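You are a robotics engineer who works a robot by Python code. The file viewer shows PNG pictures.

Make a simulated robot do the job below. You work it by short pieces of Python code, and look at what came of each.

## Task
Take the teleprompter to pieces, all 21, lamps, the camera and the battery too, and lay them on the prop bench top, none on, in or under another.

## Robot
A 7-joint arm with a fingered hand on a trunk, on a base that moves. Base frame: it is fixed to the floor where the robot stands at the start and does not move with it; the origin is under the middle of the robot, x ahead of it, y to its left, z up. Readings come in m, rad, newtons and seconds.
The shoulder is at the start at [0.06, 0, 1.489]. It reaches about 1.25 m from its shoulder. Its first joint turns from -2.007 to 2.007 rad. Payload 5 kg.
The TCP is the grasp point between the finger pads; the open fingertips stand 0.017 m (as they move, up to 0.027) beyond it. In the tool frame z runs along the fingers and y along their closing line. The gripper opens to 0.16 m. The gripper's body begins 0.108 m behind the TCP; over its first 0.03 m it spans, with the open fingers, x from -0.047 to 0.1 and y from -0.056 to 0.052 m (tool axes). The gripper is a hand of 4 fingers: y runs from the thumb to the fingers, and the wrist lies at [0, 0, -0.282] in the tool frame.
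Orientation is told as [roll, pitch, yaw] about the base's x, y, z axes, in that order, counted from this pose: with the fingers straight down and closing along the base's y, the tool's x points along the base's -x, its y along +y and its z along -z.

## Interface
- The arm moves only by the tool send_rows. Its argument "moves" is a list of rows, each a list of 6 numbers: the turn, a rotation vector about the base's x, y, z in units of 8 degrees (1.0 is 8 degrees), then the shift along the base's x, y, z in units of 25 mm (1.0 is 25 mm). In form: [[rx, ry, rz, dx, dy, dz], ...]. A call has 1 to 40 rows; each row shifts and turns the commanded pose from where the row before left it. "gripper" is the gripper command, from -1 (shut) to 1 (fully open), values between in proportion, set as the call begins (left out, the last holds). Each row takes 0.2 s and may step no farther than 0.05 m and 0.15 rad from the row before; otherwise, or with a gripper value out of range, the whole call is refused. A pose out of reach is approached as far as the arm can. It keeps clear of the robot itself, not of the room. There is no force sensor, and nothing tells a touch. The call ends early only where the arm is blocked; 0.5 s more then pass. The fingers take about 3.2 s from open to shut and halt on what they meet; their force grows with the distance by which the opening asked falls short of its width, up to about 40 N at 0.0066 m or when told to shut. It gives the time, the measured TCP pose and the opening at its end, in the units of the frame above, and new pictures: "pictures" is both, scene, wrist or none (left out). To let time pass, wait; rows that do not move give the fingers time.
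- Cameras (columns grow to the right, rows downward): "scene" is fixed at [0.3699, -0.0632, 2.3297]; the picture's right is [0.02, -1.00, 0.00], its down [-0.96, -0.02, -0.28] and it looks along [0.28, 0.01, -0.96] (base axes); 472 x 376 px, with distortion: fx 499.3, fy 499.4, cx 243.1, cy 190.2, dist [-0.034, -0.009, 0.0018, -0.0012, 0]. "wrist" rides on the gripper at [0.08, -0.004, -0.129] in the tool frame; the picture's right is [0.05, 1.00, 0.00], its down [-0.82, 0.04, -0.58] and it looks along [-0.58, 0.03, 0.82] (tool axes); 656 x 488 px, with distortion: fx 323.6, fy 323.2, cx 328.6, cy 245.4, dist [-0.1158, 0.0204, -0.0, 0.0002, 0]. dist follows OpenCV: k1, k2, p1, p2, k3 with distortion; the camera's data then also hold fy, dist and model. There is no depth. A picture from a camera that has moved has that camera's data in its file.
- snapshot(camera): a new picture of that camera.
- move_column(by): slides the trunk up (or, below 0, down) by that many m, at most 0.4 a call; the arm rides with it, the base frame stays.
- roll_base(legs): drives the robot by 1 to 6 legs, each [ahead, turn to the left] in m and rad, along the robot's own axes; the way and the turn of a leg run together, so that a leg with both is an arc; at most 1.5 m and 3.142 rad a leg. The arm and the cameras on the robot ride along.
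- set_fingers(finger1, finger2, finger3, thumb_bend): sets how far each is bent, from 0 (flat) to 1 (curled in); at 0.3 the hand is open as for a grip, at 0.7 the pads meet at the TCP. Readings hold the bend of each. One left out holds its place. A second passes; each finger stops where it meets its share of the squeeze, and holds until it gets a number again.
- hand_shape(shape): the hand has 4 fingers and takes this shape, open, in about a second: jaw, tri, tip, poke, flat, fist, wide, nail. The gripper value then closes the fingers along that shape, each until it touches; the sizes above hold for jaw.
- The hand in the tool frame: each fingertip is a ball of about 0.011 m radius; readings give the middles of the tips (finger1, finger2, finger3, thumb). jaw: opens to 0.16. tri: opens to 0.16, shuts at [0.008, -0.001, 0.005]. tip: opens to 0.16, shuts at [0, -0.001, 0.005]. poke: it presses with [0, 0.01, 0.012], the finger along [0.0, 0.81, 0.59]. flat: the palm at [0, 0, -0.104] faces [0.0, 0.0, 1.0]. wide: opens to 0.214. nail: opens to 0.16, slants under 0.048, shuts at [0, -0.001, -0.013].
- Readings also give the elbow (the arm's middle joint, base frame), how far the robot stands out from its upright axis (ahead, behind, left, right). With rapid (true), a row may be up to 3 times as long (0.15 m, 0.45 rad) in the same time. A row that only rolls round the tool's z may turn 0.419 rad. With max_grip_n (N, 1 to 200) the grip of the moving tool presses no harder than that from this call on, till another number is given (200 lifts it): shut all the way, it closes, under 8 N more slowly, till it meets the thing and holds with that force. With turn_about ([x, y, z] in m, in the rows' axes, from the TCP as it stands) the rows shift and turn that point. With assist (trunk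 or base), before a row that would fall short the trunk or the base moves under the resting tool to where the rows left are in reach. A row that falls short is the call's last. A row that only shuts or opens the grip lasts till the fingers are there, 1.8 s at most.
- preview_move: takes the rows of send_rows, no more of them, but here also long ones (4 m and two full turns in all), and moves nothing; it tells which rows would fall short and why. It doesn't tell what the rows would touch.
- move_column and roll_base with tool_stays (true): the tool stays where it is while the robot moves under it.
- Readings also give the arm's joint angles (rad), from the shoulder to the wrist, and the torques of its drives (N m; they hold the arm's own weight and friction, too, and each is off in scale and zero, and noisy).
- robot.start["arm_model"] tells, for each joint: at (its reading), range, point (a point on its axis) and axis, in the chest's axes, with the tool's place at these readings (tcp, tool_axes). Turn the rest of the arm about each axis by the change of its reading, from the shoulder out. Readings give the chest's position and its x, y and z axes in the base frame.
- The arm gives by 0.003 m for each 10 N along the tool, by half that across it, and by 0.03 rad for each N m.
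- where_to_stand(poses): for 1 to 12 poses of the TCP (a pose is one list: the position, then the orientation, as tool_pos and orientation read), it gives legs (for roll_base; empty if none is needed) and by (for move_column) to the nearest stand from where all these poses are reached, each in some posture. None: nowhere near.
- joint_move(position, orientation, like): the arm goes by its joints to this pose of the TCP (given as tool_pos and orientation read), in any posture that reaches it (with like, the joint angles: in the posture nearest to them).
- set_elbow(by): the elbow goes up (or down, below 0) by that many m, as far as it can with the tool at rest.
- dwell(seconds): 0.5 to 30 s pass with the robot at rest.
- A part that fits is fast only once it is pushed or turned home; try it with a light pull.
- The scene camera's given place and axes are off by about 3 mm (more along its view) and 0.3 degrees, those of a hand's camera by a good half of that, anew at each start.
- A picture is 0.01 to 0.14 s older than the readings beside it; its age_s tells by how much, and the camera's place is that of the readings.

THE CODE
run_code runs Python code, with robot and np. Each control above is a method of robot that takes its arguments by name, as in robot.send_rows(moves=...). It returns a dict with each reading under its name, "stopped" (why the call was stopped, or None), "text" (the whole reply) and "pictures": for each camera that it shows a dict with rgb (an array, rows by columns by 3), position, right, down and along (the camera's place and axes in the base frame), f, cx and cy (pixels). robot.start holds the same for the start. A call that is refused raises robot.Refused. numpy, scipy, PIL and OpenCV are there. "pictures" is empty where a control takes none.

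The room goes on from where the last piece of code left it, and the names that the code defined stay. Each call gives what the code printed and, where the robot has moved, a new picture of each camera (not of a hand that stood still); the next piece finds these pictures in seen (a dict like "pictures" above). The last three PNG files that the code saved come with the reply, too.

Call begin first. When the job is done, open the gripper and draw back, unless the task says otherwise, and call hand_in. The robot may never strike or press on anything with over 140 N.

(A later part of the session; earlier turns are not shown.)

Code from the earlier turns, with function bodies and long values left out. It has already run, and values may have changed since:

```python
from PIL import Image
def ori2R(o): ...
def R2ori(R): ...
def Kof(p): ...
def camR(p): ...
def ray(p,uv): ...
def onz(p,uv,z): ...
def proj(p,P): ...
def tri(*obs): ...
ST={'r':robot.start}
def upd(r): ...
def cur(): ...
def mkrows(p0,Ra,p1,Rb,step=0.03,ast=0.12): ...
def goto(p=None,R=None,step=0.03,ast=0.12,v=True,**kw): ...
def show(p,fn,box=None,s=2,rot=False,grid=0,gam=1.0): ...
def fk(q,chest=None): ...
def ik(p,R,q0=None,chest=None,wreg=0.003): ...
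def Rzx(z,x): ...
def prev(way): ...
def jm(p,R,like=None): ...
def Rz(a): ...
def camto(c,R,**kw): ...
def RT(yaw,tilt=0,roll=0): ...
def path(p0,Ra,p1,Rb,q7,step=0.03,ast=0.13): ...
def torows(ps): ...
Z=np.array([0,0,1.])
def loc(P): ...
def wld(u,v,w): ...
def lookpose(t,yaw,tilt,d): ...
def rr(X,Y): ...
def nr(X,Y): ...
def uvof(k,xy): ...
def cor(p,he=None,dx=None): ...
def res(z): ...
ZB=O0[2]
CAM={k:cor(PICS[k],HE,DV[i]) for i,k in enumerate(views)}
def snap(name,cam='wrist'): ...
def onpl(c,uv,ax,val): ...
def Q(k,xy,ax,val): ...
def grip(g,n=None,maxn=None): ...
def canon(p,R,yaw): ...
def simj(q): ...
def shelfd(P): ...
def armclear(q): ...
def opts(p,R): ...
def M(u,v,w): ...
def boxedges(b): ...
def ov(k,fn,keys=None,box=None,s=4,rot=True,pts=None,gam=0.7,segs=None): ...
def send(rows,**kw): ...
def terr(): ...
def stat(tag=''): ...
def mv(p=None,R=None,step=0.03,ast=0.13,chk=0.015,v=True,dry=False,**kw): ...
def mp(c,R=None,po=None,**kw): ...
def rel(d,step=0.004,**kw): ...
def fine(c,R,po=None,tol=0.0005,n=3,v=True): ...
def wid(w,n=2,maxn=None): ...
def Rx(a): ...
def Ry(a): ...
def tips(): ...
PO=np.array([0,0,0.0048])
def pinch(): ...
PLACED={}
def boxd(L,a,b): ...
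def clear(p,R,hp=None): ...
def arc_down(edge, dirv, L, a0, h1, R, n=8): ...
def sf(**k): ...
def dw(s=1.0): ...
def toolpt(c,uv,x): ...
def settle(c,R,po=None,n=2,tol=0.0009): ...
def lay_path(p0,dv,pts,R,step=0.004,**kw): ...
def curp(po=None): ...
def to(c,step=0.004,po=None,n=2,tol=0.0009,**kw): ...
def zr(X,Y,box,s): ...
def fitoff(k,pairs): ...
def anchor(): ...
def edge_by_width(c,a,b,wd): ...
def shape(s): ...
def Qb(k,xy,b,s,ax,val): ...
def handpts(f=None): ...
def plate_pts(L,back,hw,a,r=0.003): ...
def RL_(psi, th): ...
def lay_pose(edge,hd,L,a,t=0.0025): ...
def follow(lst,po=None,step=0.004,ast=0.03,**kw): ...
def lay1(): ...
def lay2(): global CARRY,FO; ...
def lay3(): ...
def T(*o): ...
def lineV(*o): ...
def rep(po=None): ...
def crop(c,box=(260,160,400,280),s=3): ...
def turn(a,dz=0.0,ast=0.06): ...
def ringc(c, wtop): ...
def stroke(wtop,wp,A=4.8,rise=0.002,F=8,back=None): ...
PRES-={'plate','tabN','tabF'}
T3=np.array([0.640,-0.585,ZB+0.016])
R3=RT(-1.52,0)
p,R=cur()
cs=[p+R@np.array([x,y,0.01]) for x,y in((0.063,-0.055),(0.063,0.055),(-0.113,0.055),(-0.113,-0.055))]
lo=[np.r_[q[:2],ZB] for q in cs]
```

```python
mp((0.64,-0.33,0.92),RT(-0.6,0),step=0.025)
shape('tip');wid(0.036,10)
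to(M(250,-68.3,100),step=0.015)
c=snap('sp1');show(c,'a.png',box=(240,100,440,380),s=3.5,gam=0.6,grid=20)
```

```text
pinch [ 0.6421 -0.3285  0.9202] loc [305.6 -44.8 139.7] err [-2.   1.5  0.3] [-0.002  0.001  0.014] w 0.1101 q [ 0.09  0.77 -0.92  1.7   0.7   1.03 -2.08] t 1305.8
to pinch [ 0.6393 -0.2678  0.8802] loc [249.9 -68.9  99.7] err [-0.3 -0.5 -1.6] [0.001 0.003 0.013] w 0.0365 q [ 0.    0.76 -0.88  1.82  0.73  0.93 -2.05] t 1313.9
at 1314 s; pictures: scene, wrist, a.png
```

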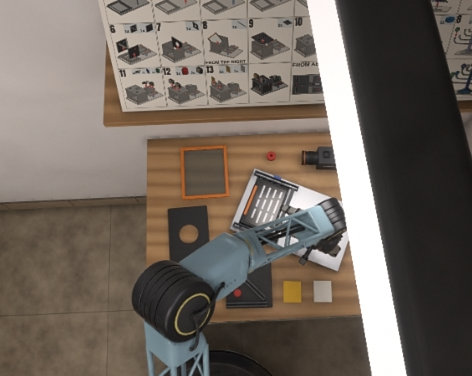

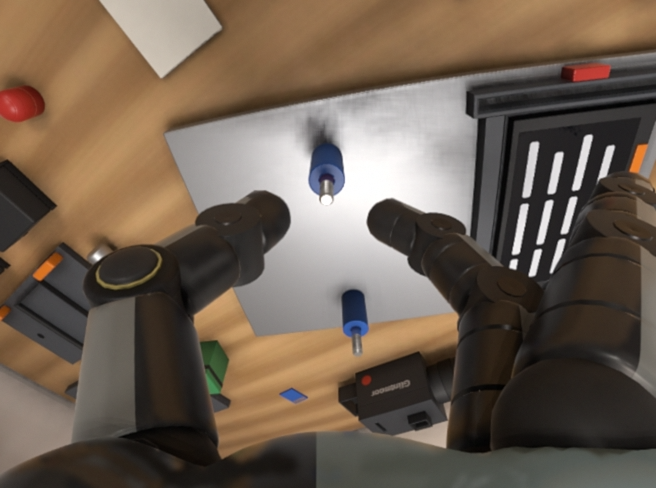

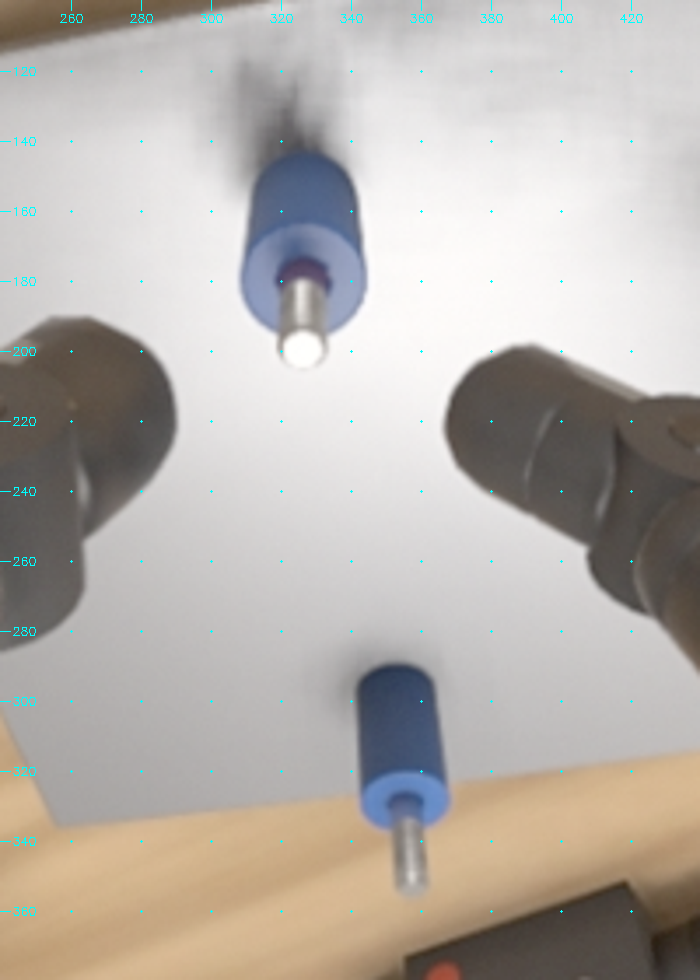

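```python
X=loc(onz(c,(326.5,180),ZB+0.0537))*1000;XF=loc(onz(c,(355.5,328),ZB+0.0537))*1000;print(X,XF,loc(onz(c,(326,199.5),ZB+0.0747))*1000)
PRES.discard('pinN')
to(M(X[0],X[1],60),step=0.008);to(M(X[0],X[1],46),step=0.005,n=1);rep()
i0=crop(snap('w'));grip(-1,8,10);rep();i1=crop(snap('w'))
rel(Z*0.006,step=0.002,v=False);rep();i2=crop(snap('w'))
Image.fromarray(np.hstack([i0,i1,i2])).save('a.png')
```

```text
[248.5009 -68.7362  53.7   ] [248.4557  65.6955  53.7   ] [249.0883 -66.5379  74.7   ]
to pinch [ 0.6408 -0.2668  0.8406] loc [248.4 -67.8  60.1] err [-0.3  0.1 -1.4] [0.001 0.003 0.013] w 0.0365 q [ 0.03  0.81 -0.84  1.83  0.78  0.88 -2.08] t 1315.5
to pinch [ 0.6389 -0.2674  0.8258] loc [249.7 -69.4  45.3] err [-0.1 -1.8 -1.9] [0.001 0.003 0.013] w 0.0365 q [ 0.04  0.83 -0.83  1.83  0.8   0.86 -2.1 ] t 1317.4
p [249.7 -69.6  45.4] cmdz 47.3 w 36.5 [[0.0, 28.1, 5.8], [-0.5, -30.6, 4.1]] [  4.6 -36.1 -18.8 -14.5   0.2   0.2  -0.5]
p [249.6 -69.7  45.1] cmdz 47.3 w 18.7 [[0.0, 17.8, 5.7], [1.1, -22.2, 2.5]] [  4.  -37.4 -19.7 -13.6  -0.    0.4  -0.5]
p [249.6 -69.1  52.1] cmdz 53.3 w 18.7 [[0.0, 17.8, 5.7], [1.1, -22.2, 2.5]] [  4.  -35.3 -18.  -15.5  -0.1   0.3  -0.3]
at 1322 s; pictures: scene, wrist, a.png
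```

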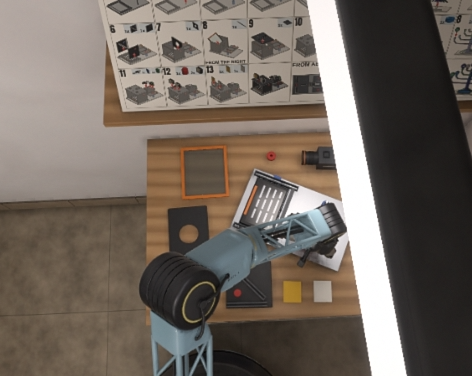

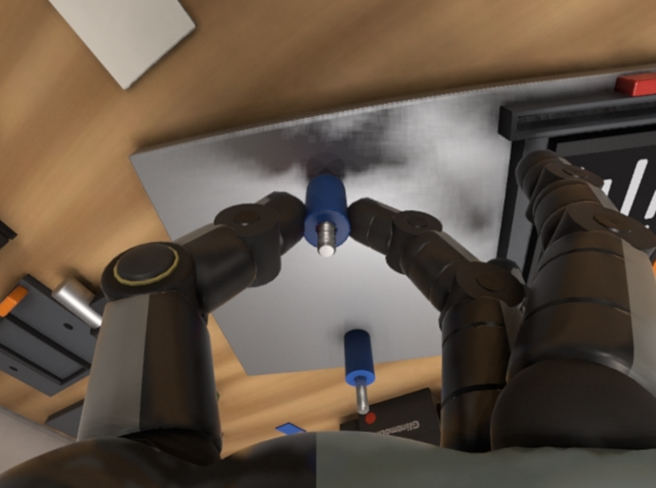

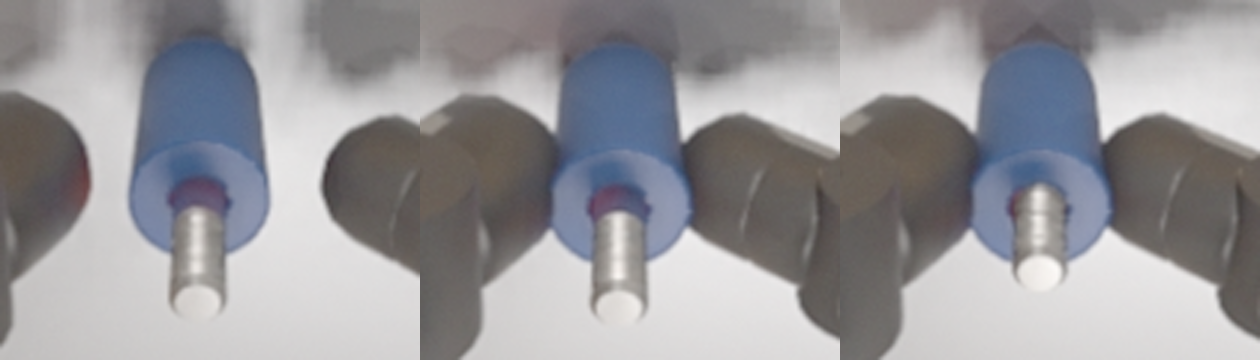

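```python
ims=[]
for i in range(6):
    rel(Z*0.0115,step=0.003,v=False);rep();ims.append(crop(snap('w'),(260,130,400,280),2.6))
    if ST['r']['gripper_width']<0.015: break
Image.fromarray(np.vstack([np.hstack(ims[:3]),np.hstack(ims[3:])]) if len(ims)==6 else np.hstack(ims)).save('a.png')
```

```text
p [249.  -67.3  63.7] cmdz 64.8 w 18.6 [[0.0, 17.8, 5.7], [1.1, -22.2, 2.5]] [  2.9 -34.3 -18.7 -13.4   0.1   0.2  -0.4]
p [250.7 -67.8  75.4] cmdz 76.3 w 18.6 [[0.0, 17.8, 5.7], [1.1, -22.2, 2.5]] [  3.4 -33.8 -20.4 -13.3   0.1   0.1  -0.2]
p [249.  -66.6  86. ] cmdz 87.8 w 18.6 [[0.0, 17.8, 5.7], [1.1, -22.2, 2.5]] [  1.7 -35.3 -20.8 -14.2   0.3   0.1  -0.5]
p [248.8 -66.9  97.9] cmdz 99.3 w 18.6 [[0.0, 17.8, 5.7], [1.1, -22.2, 2.5]] [  2.7 -34.9 -20.5 -15.9   0.    0.5  -0.3]
p [248.8 -68.2 110.3] cmdz 110.8 w 17.8 [[0.0, 17.8, 5.7], [0.4, -21.2, 3.5]] [  3.9 -33.7 -20.  -15.5   0.2   0.4  -0.4]
p [249.5 -68.2 122.8] cmdz 122.3 w 17.7 [[0.0, 17.8, 5.7], [0.4, -21.2, 3.5]] [  2.7 -33.7 -19.6 -14.4   0.1   0.4  -0.3]
at 1329 s; pictures: scene, wrist, a.png
```

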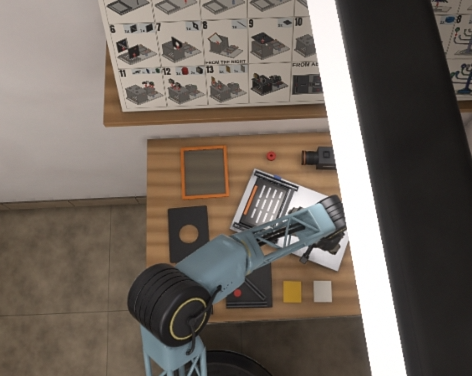

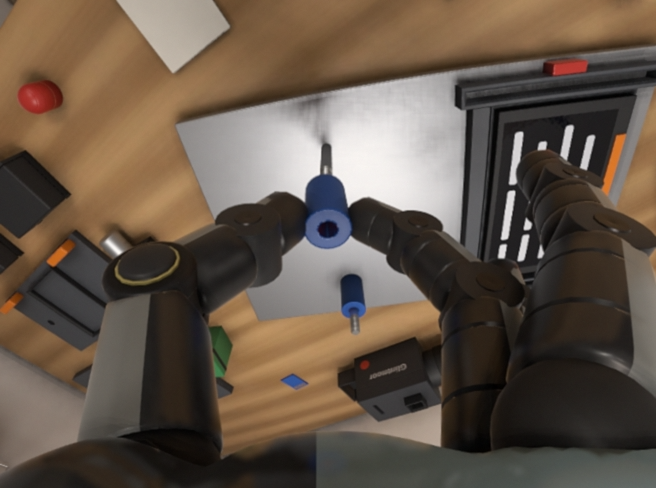

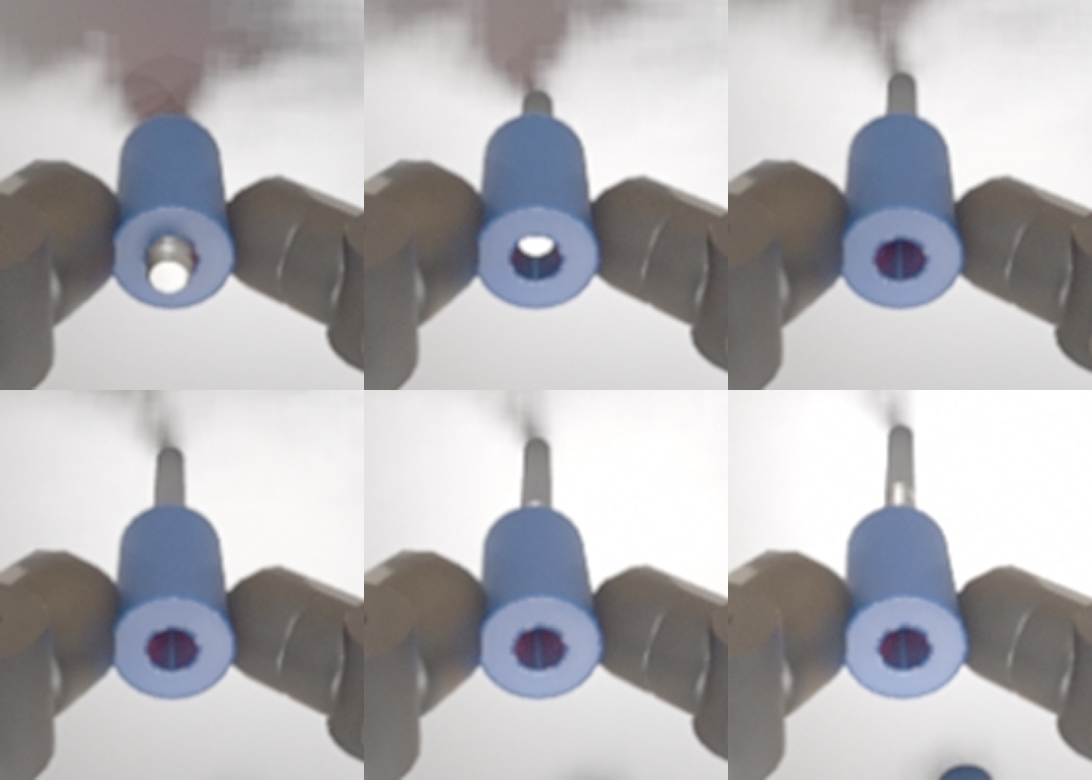

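```python
rel(Z*0.012,step=0.006);anchor();PRES.add('pinN')
T4=np.array([0.572,-0.215,ZB+0.0331]);R4=RT(-0.2,0)
print(clear(T4-R4@PO,R4))
mp(np.r_[T4[:2],0.915],R4,step=0.015,ast=0.08)
to(T4+Z*0.012,step=0.012);snap('w');show(CAM['w'],'a.png',s=1,gam=0.7)
to(T4+Z*0.003,step=0.003,n=1);rep()
for i in range(4):
    rel(-Z*0.0013,v=False);rep()
    if loc(curp())[2]<0.0333: break
```

```text
pinch [ 0.6385 -0.2672  0.9138] loc [249.6 -69.8 133.3] err [-0.4 -1.8 -1.2] [0.001 0.003 0.013] w 0.0177 q [-0.02  0.73 -0.93  1.8   0.7   0.98 -2.03] t 1329.7
{'tp': np.float64(0.025745821367523014), 'placed': np.float64(0.010000000000000073), 'shelf': np.float64(0.28435640603286083), 'wall': np.float64(0.3851814594731374), 'rwall': np.float64(0.47800000000000004), 'bench': np.float64(0.0214000000000001)}
 pinch [ 0.5733 -0.2169  0.9128] loc [ 225.6 -148.5  132.3] err [ 1.   2.1 -2.4] [-0.003  0.001  0.01 ] w 0.0177 q [-0.09  0.56 -0.88  2.02  0.59  0.84 -2.36] t 1331.4
to pinch [ 0.5728 -0.2159  0.8253] loc [ 224.9 -149.4   44.8] err [ 1.7  4.  -0. ] [-0.003  0.001  0.008] w 0.0177 q [ 0.01  0.68 -0.76  2.05  0.73  0.7  -2.47] t 1334.2
to pinch [ 0.5712 -0.2136  0.8158] loc [ 223.3 -151.7   35.3] err [-0.7  2.  -0.5] [-0.003  0.001  0.008] w 0.0177 q [ 0.02  0.69 -0.74  2.06  0.74  0.68 -2.48] t 1335.9
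p [ 223.  -151.5   35.1] cmdz 35.6 w 17.7 [[0.0, 17.8, 5.7], [0.4, -21.2, 3.5]] [  2.9 -32.6 -15.7 -13.6   0.    0.2  -0.4]
p [ 222.8 -151.5   34.7] cmdz 34.3 w 17.7 [[0.0, 17.8, 5.7], [0.4, -21.2, 3.5]] [  2.9 -32.4 -14.9 -12.5   0.2   0.2  -0.3]
p [ 225.  -151.7   33.3] cmdz 33.0 w 17.7 [[0.0, 17.8, 5.7], [0.4, -21.2, 3.5]] [  4.7 -30.  -16.3 -11.3   0.2   0.4  -0.5]
p [ 224.1 -151.1   31.2] cmdz 31.7 w 17.7 [[0.0, 17.8, 5.7], [0.4, -21.2, 3.5]] [  4.8 -31.1 -15.4 -11.9   0.1   0.4  -0.3]
at 1338 s; pictures: scene, wrist, a.png
```

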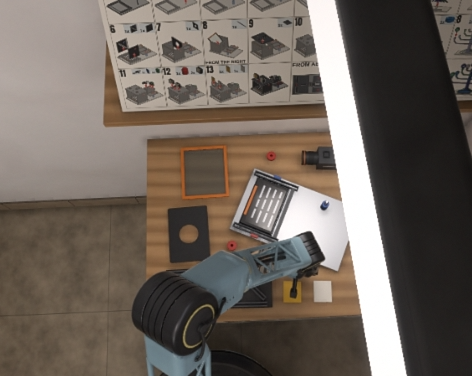

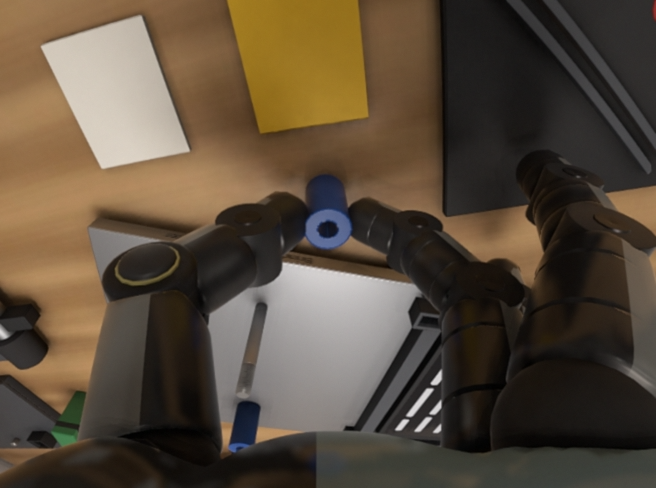

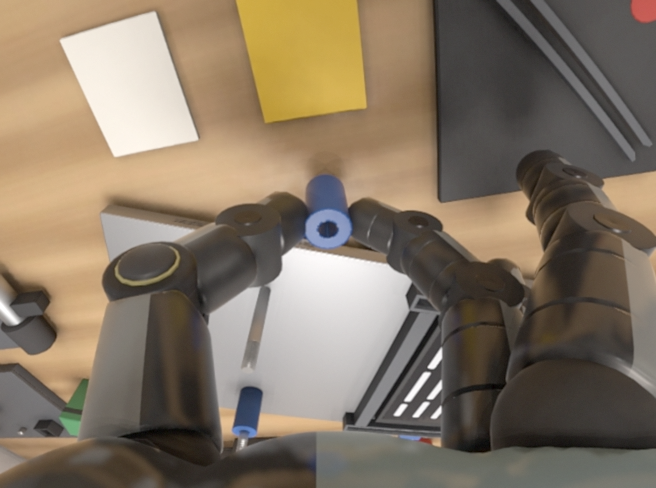

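```python
rel(-Z*0.001,v=False);rep();i0=crop(snap('w'))
wid(0.034,6);rep();i1=crop(snap('w'))
rel(Z*0.03,step=0.006);i2=crop(snap('w'));Image.fromarray(np.hstack([i0,i1,i2])).save('a.png')
rel(Z*0.07,step=0.02);anchor();PLACED['spN']=(0.56,0.584,-0.227,-0.203,0.042)
to(M(XF[0],XF[1],105),step=0.02);c=snap('sp2');show(c,'b.png',box=(260,110,400,260),s=5,gam=0.6,grid=10)
```

```text
p [ 223.2 -151.5   30.9] cmdz 30.7 w 17.7 [[0.0, 17.8, 5.7], [0.4, -21.2, 3.5]] [  3.2 -29.3 -14.3 -12.    0.    0.5  -0.3]
p [ 223.2 -151.6   31. ] cmdz 30.7 w 36.3 [[0.7, 28.4, 6.6], [-0.3, -29.7, 2.7]] [  2.7 -31.4 -15.8 -10.4   0.4   0.2  -0.4]
 pinch [ 0.5718 -0.2138  0.842 ] loc [ 223.2 -151.    61.5] err [0.3 2.8 0.6] [-0.001  0.002  0.008] w 0.0363 q [-0.01  0.65 -0.78  2.05  0.7   0.72 -2.45] t 1342.0
 pinch [ 0.5706 -0.216   0.9112] loc [ 225.7 -151.4  130.7] err [ 2.8  2.4 -0.2] [-0.001  0.002  0.008] w 0.0363 q [-0.1   0.56 -0.89  2.03  0.6   0.83 -2.37] t 1343.3
to pinch [ 0.766  -0.313   0.8857] loc [247.4  65.7 105.2] err [-3.2 -0.4  0.1] [-0.003  0.001  0.008] w 0.0363 q [ 0.17  0.92 -0.76  1.39  0.67  1.1  -2.27] t 1346.9
at 1347 s; pictures: scene, wrist, a.png, b.png
```

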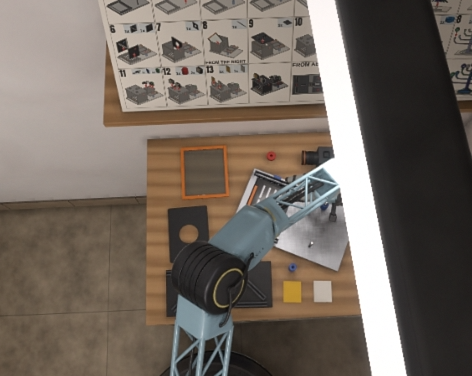

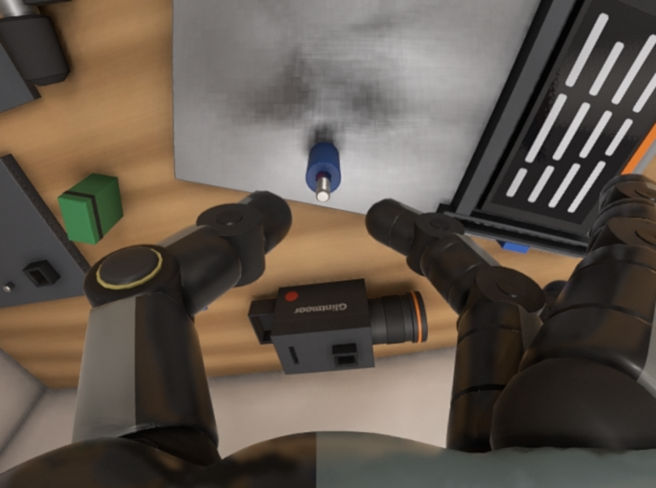

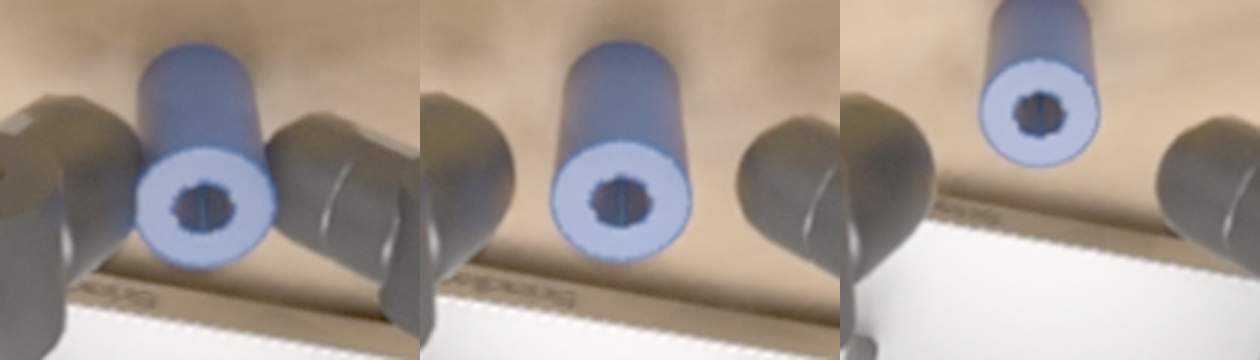

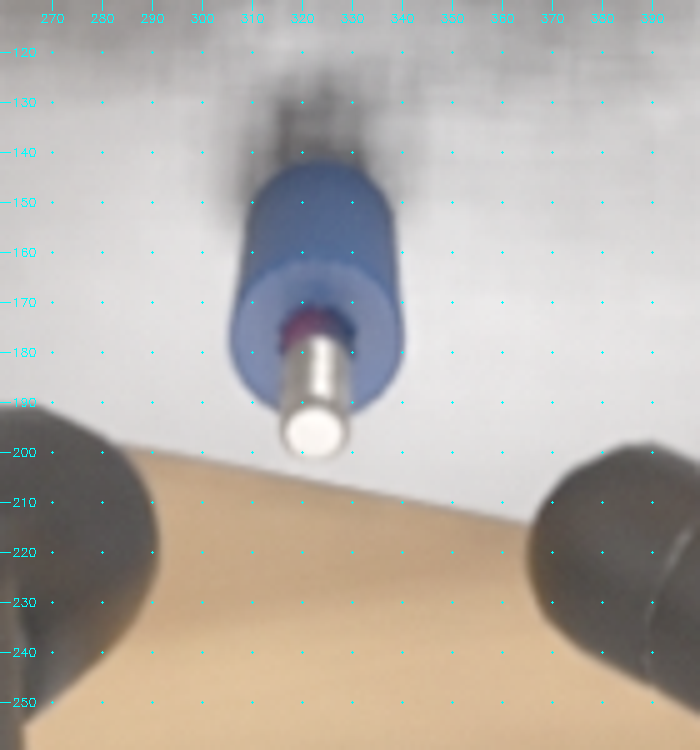

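```python
X=loc(onz(c,(323,177),ZB+0.0547))*1000;X2=loc(onz(c,(322.3,196),ZB+0.0757))*1000;print(X,X2)
X=(X+X2)/2
PRES.discard('pinF')
to(M(X[0],X[1],60),step=0.008);to(M(X[0],X[1],46),step=0.005,n=1);rep()
ims=[crop(snap('w'),(260,130,400,280),2.6)];grip(-1,8,10);rep();ims.append(crop(snap('w'),(260,130,400,280),2.6))
rel(Z*0.006,step=0.002,v=False);rep();ims.append(crop(snap('w'),(260,130,400,280),2.6))
Image.fromarray(np.hstack(ims)).save('a.png')
```

```text
[250.434   67.5061  54.7   ] [250.0969  69.787   75.7   ]
to pinch [ 0.7671 -0.3162  0.8397] loc [250.   67.8  59.2] err [-1.9 -0.4 -0.6] [-0.003  0.001  0.008] w 0.0363 q [ 0.19  0.97 -0.74  1.39  0.7   1.05 -2.29] t 1349.4
to pinch [ 0.7666 -0.317   0.8263] loc [250.9  67.7  45.8] err [-0.8 -1.1 -0. ] [-0.003  0.001  0.008] w 0.0363 q [ 0.18  0.99 -0.74  1.4   0.72  1.03 -2.3 ] t 1350.8
p [251.6  68.   45.6] cmdz 45.6 w 36.3 [[0.7, 28.4, 6.6], [-0.3, -29.7, 2.7]] [  2.1 -45.1 -19.9 -14.    0.2   0.6  -0.3]
p [251.7  68.1  45.7] cmdz 45.6 w 17.9 [[-0.3, 18.7, 5.8], [-0.5, -21.0, 3.8]] [  4.6 -44.1 -18.8 -14.8   0.2   0.3  -0.7]
p [250.   68.3  51.4] cmdz 51.6 w 17.9 [[-0.3, 18.7, 5.8], [-0.5, -21.0, 3.8]] [  4.3 -41.8 -18.5 -16.6   0.2   0.4  -0.5]
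at 1355 s; pictures: scene, wrist, a.png
```

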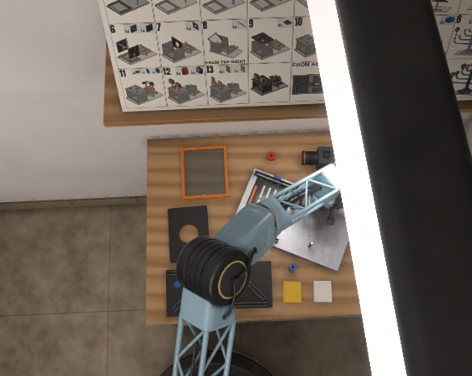

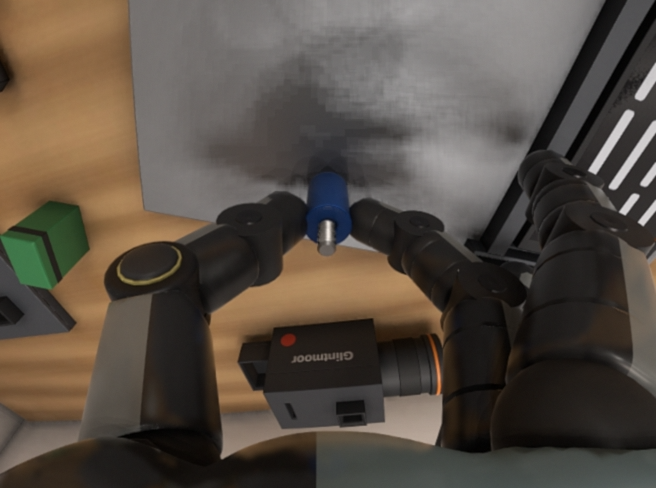

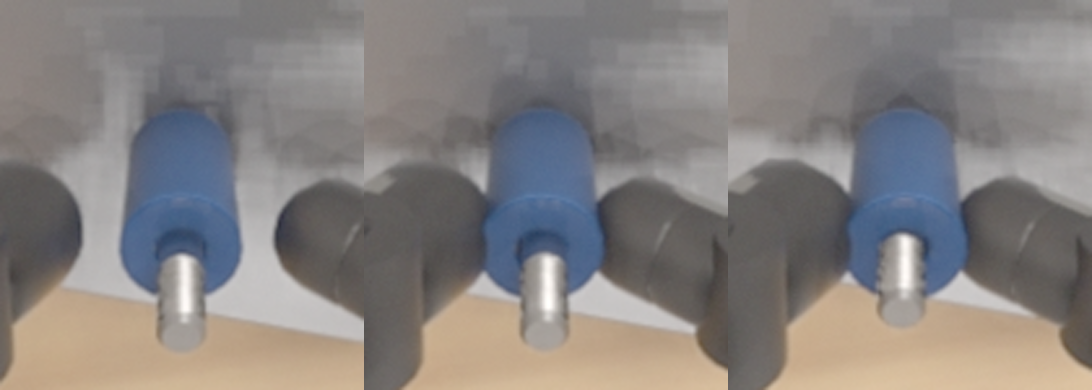

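```python
for i in range(3):
    rel(Z*0.024,step=0.003,v=False);rep()
    assert ST['r']['gripper_width']>0.015
rel(Z*0.008,v=False);anchor();PRES.add('pinF')
T5=np.array([0.835,-0.43,ZB+0.0315]);R5=RT(-0.05,0)
print(clear(T5-R5@PO,R5))
mp(np.r_[T5[:2],0.91],R5,step=0.015,ast=0.08)
to(T5+Z*0.015,step=0.012)
```

```text
p [248.5  68.4  76.7] cmdz 75.6 w 17.9 [[-0.3, 18.7, 5.8], [-0.5, -21.0, 3.8]] [  3.  -44.2 -17.5 -17.1   0.4   0.3  -0.4]
p [249.   69.2 101.6] cmdz 99.6 w 17.7 [[-0.3, 18.7, 5.8], [-0.5, -21.0, 3.8]] [  1.2 -42.2 -18.6 -14.3  -0.    0.2  -0.5]
p [248.3  68.2 124.2] cmdz 123.6 w 17.7 [[-0.3, 18.7, 5.8], [-0.5, -21.0, 3.8]] [  3.2 -40.8 -18.3 -17.4   0.    0.4  -0.5]
{'tp': np.float64(0.009390484111082413), 'placed': np.float64(0.014524982248004964), 'shelf': np.float64(0.2271999999999999), 'wall': np.float64(0.1388000000000001), 'rwall': np.float64(0.263), 'bench': np.float64(0.019499999999999976)}
 pinch [ 0.838  -0.4314  0.9092] loc [332.7 174.8 128.7] err [ 0.7  3.  -0.8] [-0.008  0.006  0.006] w 0.0164 q [ 0.44  1.13 -0.71  0.81  0.65  1.37 -2.32] t 1364.3
to pinch [ 0.8354 -0.4291  0.8282] loc [331.5 171.6  47.7] err [ 0.1  0.6 -0.7] [-0.006  0.006  0.006] w 0.0164 q [ 0.43  1.19 -0.69  0.88  0.68  1.25 -2.35] t 1367.2
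at 1367 s; pictures: scene, wrist
```

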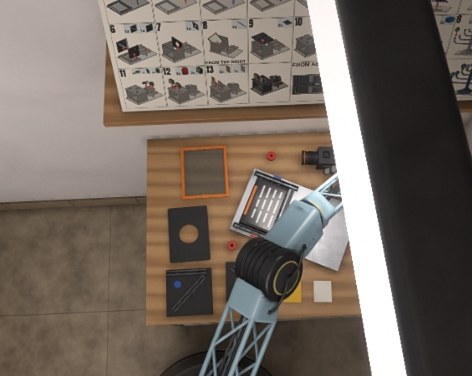

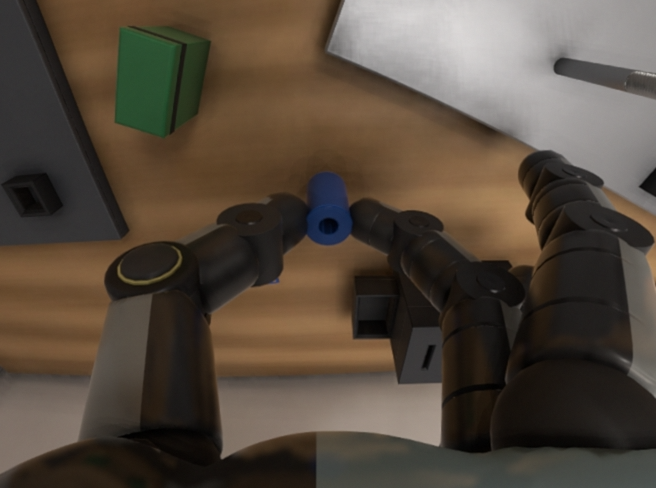

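```python
to(T5+Z*0.003,step=0.003,n=1);rep()
for i in range(5):
    rel(-Z*0.0013,v=False);rep()
    if loc(curp())[2]<0.0316: break
i0=crop(snap('w'));wid(0.034,6);rep();i1=crop(snap('w'))
rel(Z*0.03,step=0.006);i2=crop(snap('w'));Image.fromarray(np.hstack([i0,i1,i2])).save('a.png')
rel(Z*0.07,step=0.02);anchor();PLACED['spF']=(0.823,0.847,-0.442,-0.418,0.042)
```

```text
to pinch [ 0.836  -0.4302  0.8154] loc [332.3 172.6  34.9] err [ 0.3  1.3 -0.3] [-0.006  0.006  0.006] w 0.0164 q [ 0.44  1.21 -0.68  0.88  0.68  1.24 -2.35] t 1368.6
p [332.7 172.3  34.9] cmdz 35.2 w 16.4 [[-0.3, 18.7, 5.8], [-0.5, -21.0, 3.8]] [  2.6 -52.4 -16.8 -18.1   0.    0.2  -0.2]
p [332.5 172.4  34.9] cmdz 33.9 w 16.4 [[-0.3, 18.7, 5.8], [-0.5, -21.0, 3.8]] [  3.8 -51.8 -15.6 -16.6   0.2   0.   -0.4]
p [332.6 171.   33.8] cmdz 32.6 w 16.4 [[-0.3, 18.7, 5.8], [-0.5, -21.0, 3.8]] [  1.5 -52.2 -17.  -16.1   0.2   0.2  -0.4]
p [332.6 173.2  31.2] cmdz 31.3 w 16.5 [[-0.3, 18.7, 5.8], [-0.5, -21.0, 3.8]] [  4.2 -51.3 -15.8 -16.2  -0.1   0.4  -0.4]
p [332.6 173.2  31.2] cmdz 31.3 w 33.2 [[-0.1, 28.2, 7.2], [-0.1, -29.6, 3.5]] [  2.5 -52.3 -16.7 -16.2   0.2   0.5  -0.4]
 pinch [ 0.8366 -0.4297  0.8405] loc [331.5 172.9  60. ] err [-0.1  2.1 -0.8] [-0.006  0.006  0.006] w 0.0332 q [ 0.43  1.19 -0.71  0.87  0.69  1.28 -2.35] t 1373.6
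 pinch [ 0.8358 -0.4295  0.9114] loc [331.6 172.1 130.9] err [0.  1.3 0.1] [-0.006  0.006  0.006] w 0.0334 q [ 0.44  1.13 -0.7   0.83  0.65  1.36 -2.33] t 1374.9
at 1375 s; pictures: scene, wrist, a.png
```

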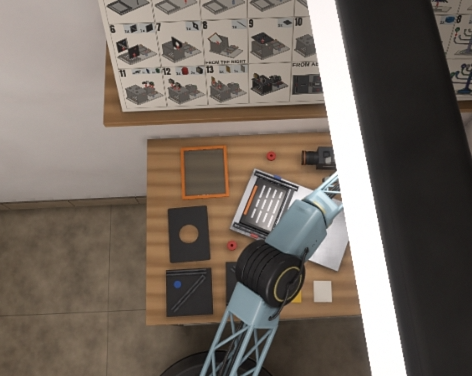

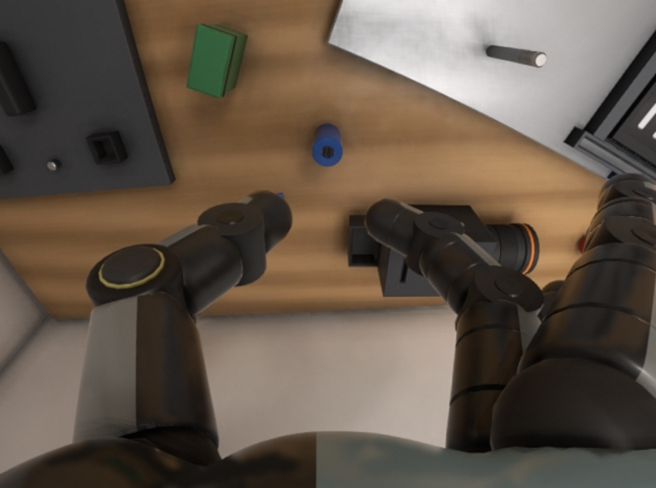

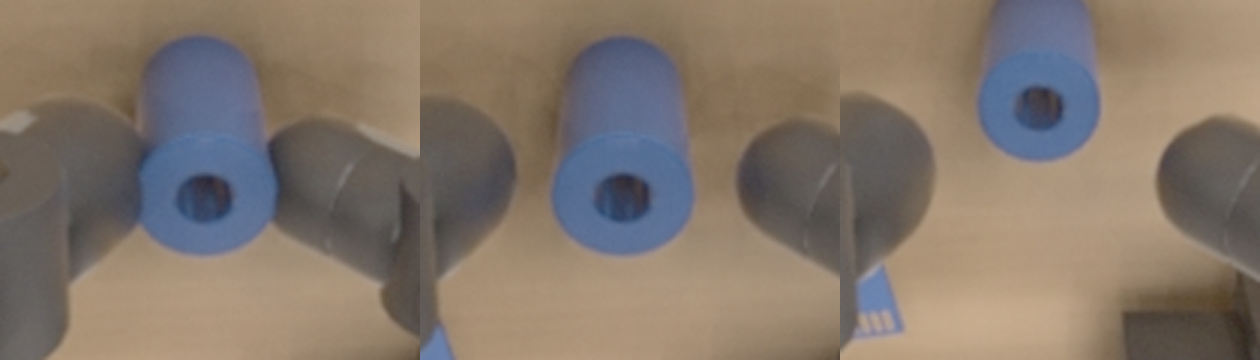

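```python
mp((0.74,-0.2,0.93),RT(0,0),step=0.025)
shape('jaw');wid(0.008,16,200)
mp((0.85,0.0,0.93),RT(0,0),step=0.025)
c=snap('gl');show(c,'a.png',s=1.8,gam=0.7,grid=40);print(ST['r']['fingertips'])
```

```text
pinch [ 0.738  -0.1984  0.9307] loc [150.1  -1.1 150.2] err [-0.1 -2.3  1.2] [-0.003 -0.     0.005] w 0.0334 q [-0.04  0.75 -0.79  1.6   0.59  1.04 -2.35] t 1377.3
 pinch [ 0.8484 -0.0001  0.9284] loc [-74.5  32.1 147.9] err [ 0.9 -1.3 -1.3] [-0.004 -0.     0.005] w 0.0078 q [-0.24  0.88 -0.76  1.36  0.62  1.16 -2.02] t 1386.6
[[0.0304, 0.0142, 0.0059], [-0.0002, 0.0152, 0.0066], [-0.0291, 0.0142, 0.0066], [0.0003, -0.0174, 0.0036]]
at 1387 s; pictures: scene, wrist, a.png
```

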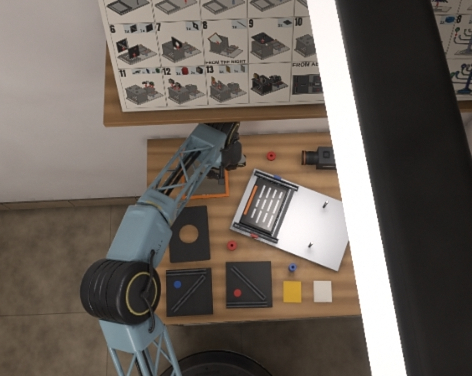

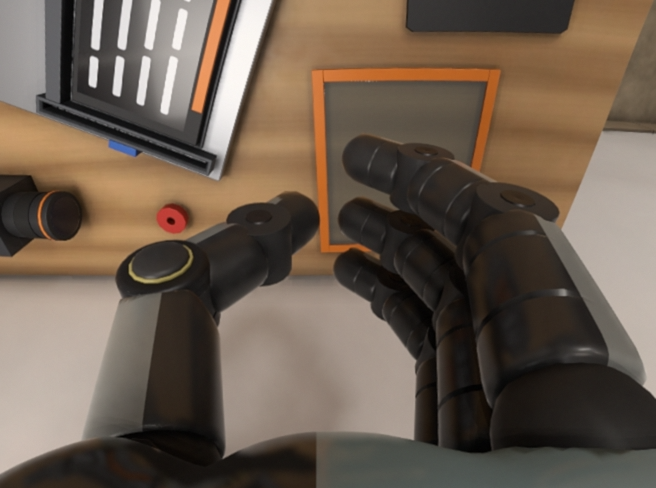

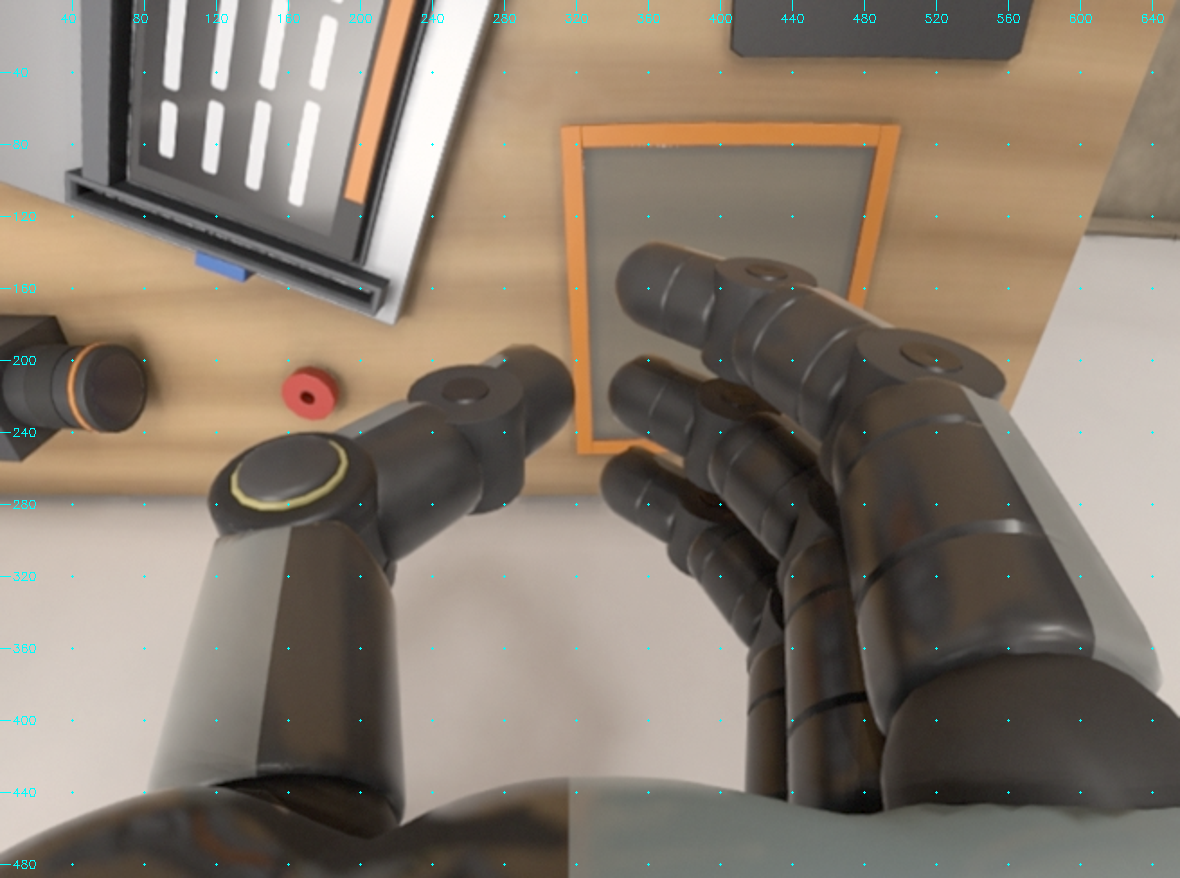

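```python
for nm,uv,h in(('g',(312,70.5),0.005),('g',(500,70),0.005),('g',(321,252),0.005),('basec',(218,179),0.014),('edge',(652,0),0),('edge',(605,122),0),('edge',(562,228),0),('wall',(200,275),0),('back',(408,30),0.005),('back',(567,31),0.005),('nut',(171,220),0.01)):
    X=onz(c,uv,ZB+h);print(nm,np.round(X,4),np.round(loc(X)*1000,1))
print(ST['r']['elbow'])
```

```text
g [ 0.7991 -0.0151  0.7855] [-43.   -8.7   5. ]
g [0.7866 0.1336 0.7855] [-177.7  -73.     5. ]
g [ 0.9732 -0.0008  0.7855] [-117.9  149.1    5. ]
basec [ 0.8905 -0.0966  0.7945] [  0.9 105.6  14. ]
edge [0.7228 0.2438 0.7805] [-258.2 -171.6    0. ]
edge [0.8168 0.2511 0.7805] [-298.3  -86.2    0. ]
edge [0.931  0.2596 0.7805] [-346.6   17.5    0. ]
wall [ 1.0176 -0.1396  0.7805] [ -3.8 239.7   0. ]
back [0.766  0.0549 0.7855] [-96.8 -64.4   5. ]
back [0.7522 0.1796 0.7855] [-208.5 -121.4    5. ]
nut [ 0.9382 -0.1522  0.7905] [ 36.1 169.9  10. ]
[0.4456, 0.1624, 1.3719]
at 1387 s; pictures: none, as the robot has not moved
```

```python
ya=0.082;dg=np.array([-np.sin(ya),np.cos(ya),0]);Rg=RT(ya,0)@Rx(0.08)
FG=np.array(ST['r']['fingertips'])[:3].mean(0);print((Rg@(np.array(ST['r']['fingertips'])[3]-FG))[2])
PLACED.pop('glass')
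g0=np.array([0.886,-0.008,ZB])-dg*0.022
print(clear(g0+Z*0.0135-Rg@FG,Rg))
mp(g0+Z*0.06,Rg,po=FG,step=0.02)
to(g0+Z*0.02,po=FG,step=0.008);rep(FG)
to(g0+Z*0.0145,po=FG,step=0.002,n=1);rep(FG);print(tips())
```

```text
0.005309760614852828
{'tp': np.float64(0.017982668194174), 'placed': np.float64(0.05868617261247881), 'shelf': np.float64(0.24339418774018268), 'wall': np.float64(0.06181556162980112), 'rwall': np.float64(0.6643233261961069), 'bench': np.float64(0.002714136472549875)}
 pinch [ 0.8881 -0.0437  0.8421] loc [-47.7  84.6  61.6] err [ 0.2 -1.2 -0.8] [-0.003  0.004  0.012] w 0.0078 q [-0.16  1.03 -0.72  1.25  0.61  1.07 -2.1 ] t 1388.2
to pinch [ 0.889  -0.0429  0.8026] loc [-48.8  85.2  22.1] err [ 0.2 -0.7 -0.3] [-0.     0.005  0.011] w 0.0078 q [-0.16  1.08 -0.71  1.26  0.64  1.02 -2.11] t 1390.6
p [-61.3  78.7  19.8] cmdz 20.0 w 7.8 [[-0.2, 15.2, 6.6], [0.3, -17.4, 3.6]] [  4.  -47.3 -19.2 -14.9   0.2  -0.1  -0.4]
to pinch [ 0.8883 -0.0444  0.7968] loc [-47.1  85.1  16.3] err [ 1.5 -2.2 -1.2] [-0.     0.005  0.011] w 0.0078 q [-0.15  1.08 -0.71  1.25  0.64  1.02 -2.11] t 1391.8
p [-59.6  78.6  14. ] cmdz 15.1 w 7.8 [[-0.2, 15.2, 6.6], [0.3, -17.4, 3.6]] [  2.3 -46.  -18.5 -16.5  -0.1   0.2  -0.6]
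[[-46.2  51.7  14.4]
 [-60.5  78.8  13.7]
 [-72.3 105.2  13.8]
 [-31.2  92.5  19.1]]
at 1392 s; pictures: scene, wrist
```

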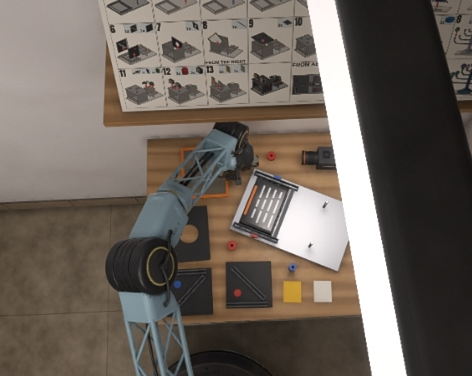

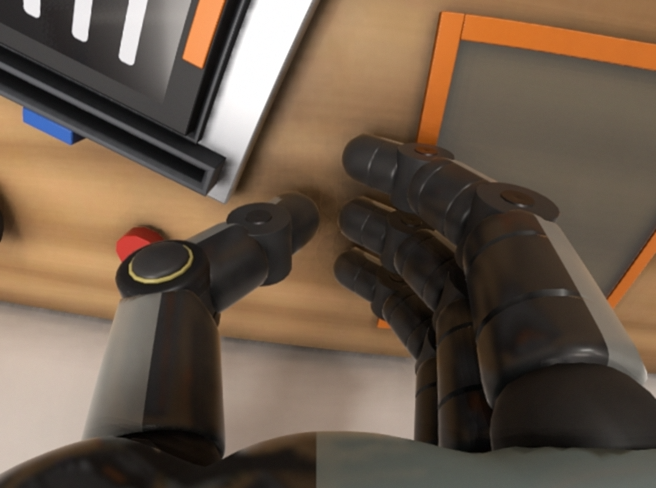

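```python
for i in range(4):
    rel(dg*0.01,step=0.002,v=False);rep(FG)
c=snap('w');print(onz(c,(404,12),ZB+0.005))
```

```text
p [-70.5  77.8  14.1] cmdz 15.1 w 7.8 [[-0.2, 15.2, 6.6], [0.3, -17.4, 3.6]] [  6.2 -46.2 -19.1 -15.9   0.2  -0.   -0.5]
p [-78.2  73.2  13.8] cmdz 15.1 w 7.9 [[0.2, 13.9, 5.8], [0.3, -17.4, 3.6]] [  3.3 -45.8 -18.2 -15.3   0.1   0.3  -0.4]
p [-88.8  67.9  16. ] cmdz 15.1 w 7.4 [[0.2, 13.9, 5.8], [0.3, -17.4, 3.6]] [  3.2 -42.9 -17.6 -16.5  -0.1   0.3  -0.3]
p [-97.   62.7  15.3] cmdz 15.1 w 7.8 [[0.2, 13.9, 5.8], [0.3, -17.4, 3.6]] [  1.4 -44.2 -16.6 -14.3   0.2   0.6  -0.4]
[0.7988 0.013  0.7855]
at 1398 s; pictures: scene, wrist
```

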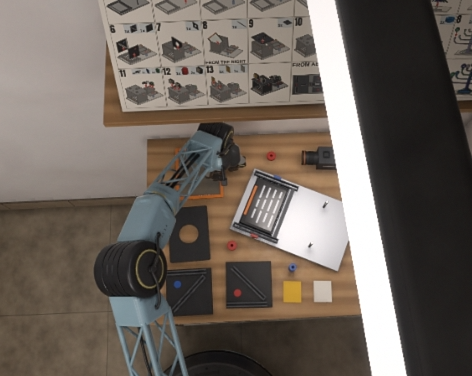

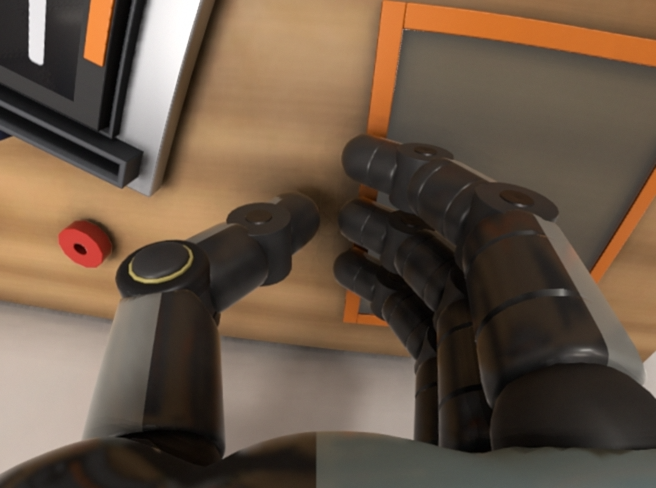

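```python
print(onz(c,(383,1),ZB+0.005),onz(c,(343,322),ZB+0.005))
for i in range(4):
    rel(dg*0.01,step=0.002,v=False);rep(FG)
c=snap('w');show(c,'a.png',box=(280,0,520,340),s=3,grid=20,gam=0.7)
```

```text
[0.7965 0.0044 0.7855] [0.971  0.0186 0.7855]
p [-105.6   59.1   15.2] cmdz 15.1 w 8.6 [[0.8, 15.0, 5.9], [0.3, -17.4, 3.6]] [  1.8 -45.4 -16.5 -15.4   0.2   0.4  -0.2]
p [-114.9   52.3   15.9] cmdz 15.1 w 8.0 [[0.8, 15.0, 5.9], [0.3, -17.4, 3.6]] [  2.4 -44.6 -17.1 -14.    0.2   0.3  -0.2]
p [-123.5   50.1   15.4] cmdz 15.1 w 8.3 [[-0.5, 14.3, 4.9], [0.3, -17.4, 3.6]] [  1.6 -43.7 -17.2 -15.1   0.2   0.5  -0.3]
p [-134.9   45.7   14.6] cmdz 15.1 w 8.0 [[-0.5, 14.3, 4.9], [0.3, -17.4, 3.6]] [  2.9 -44.9 -19.2 -14.2   0.2  -0.1  -0.4]
at 1404 s; pictures: scene, wrist, a.png
```

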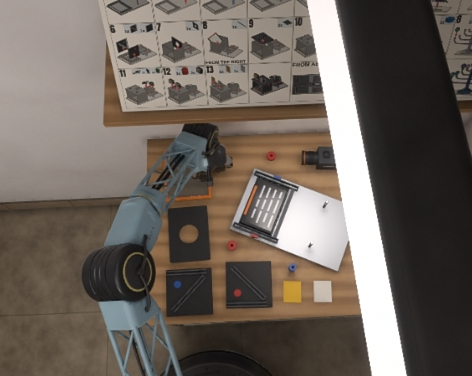

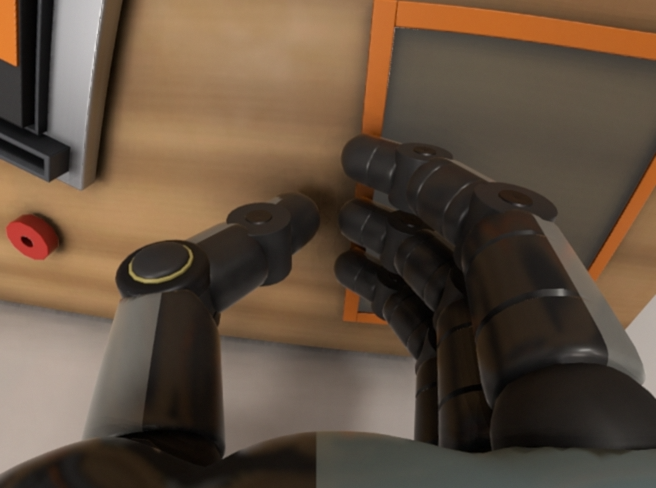

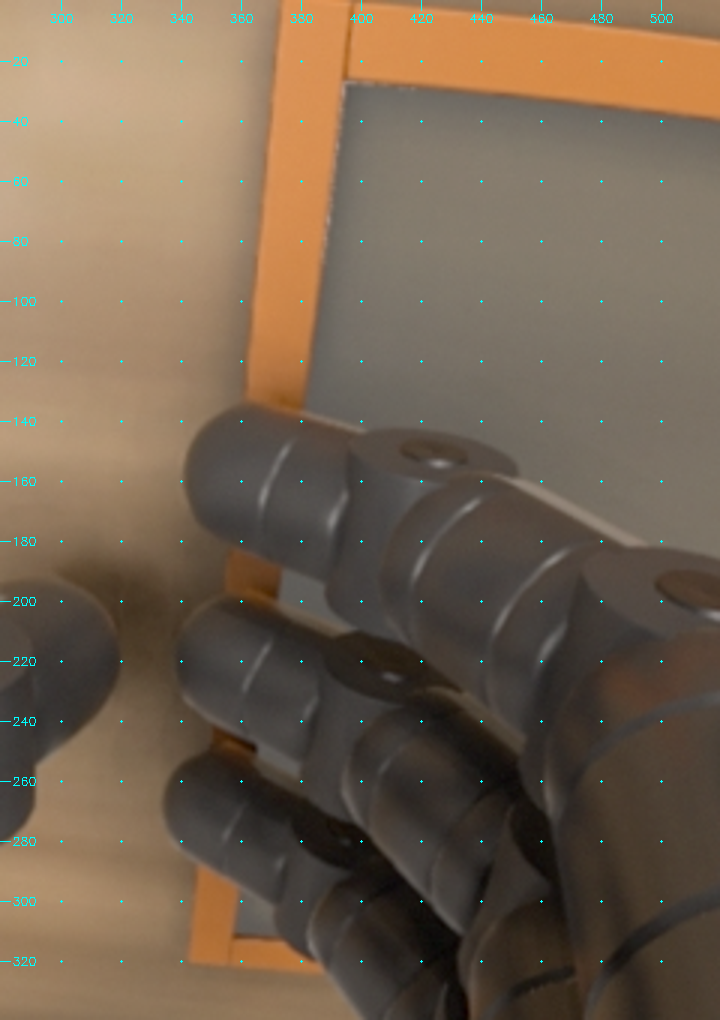

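```python
A_=onz(c,(373,2),ZB+0.005);B_=onz(c,(343,321),ZB+0.005);print(A_,B_)
d=0.094-max(B_[1],A_[1]+0.014);print(d)
rel(dg*d,step=0.002,v=False);rep(FG)
rel(-dg*0.006+Z*0.004,step=0.002,v=False);rel(Z*0.12,step=0.02);anchor()
c=snap('gl2');show(c,'a.png',s=1.8,gam=0.7,grid=40)
```

```text
[0.7948 0.0409 0.7855] [0.9678 0.0585 0.7855]
0.035507476895380946
p [-165.6   30.2   17. ] cmdz 15.1 w 7.2 [[0.2, 14.2, 7.5], [0.3, -17.4, 3.6]] [  0.4 -43.8 -16.9 -13.1   0.5   0.4  -0.3]
 pinch [0.8801 0.0689 0.9206] loc [-150.2   37.4  140.1] err [-2.7 -2.7 -1.7] [-0.003  0.003  0.009] w 0.0078 q [-0.33  0.94 -0.78  1.25  0.58  1.17 -1.96] t 1410.7
at 1411 s; pictures: scene, wrist, a.png
```

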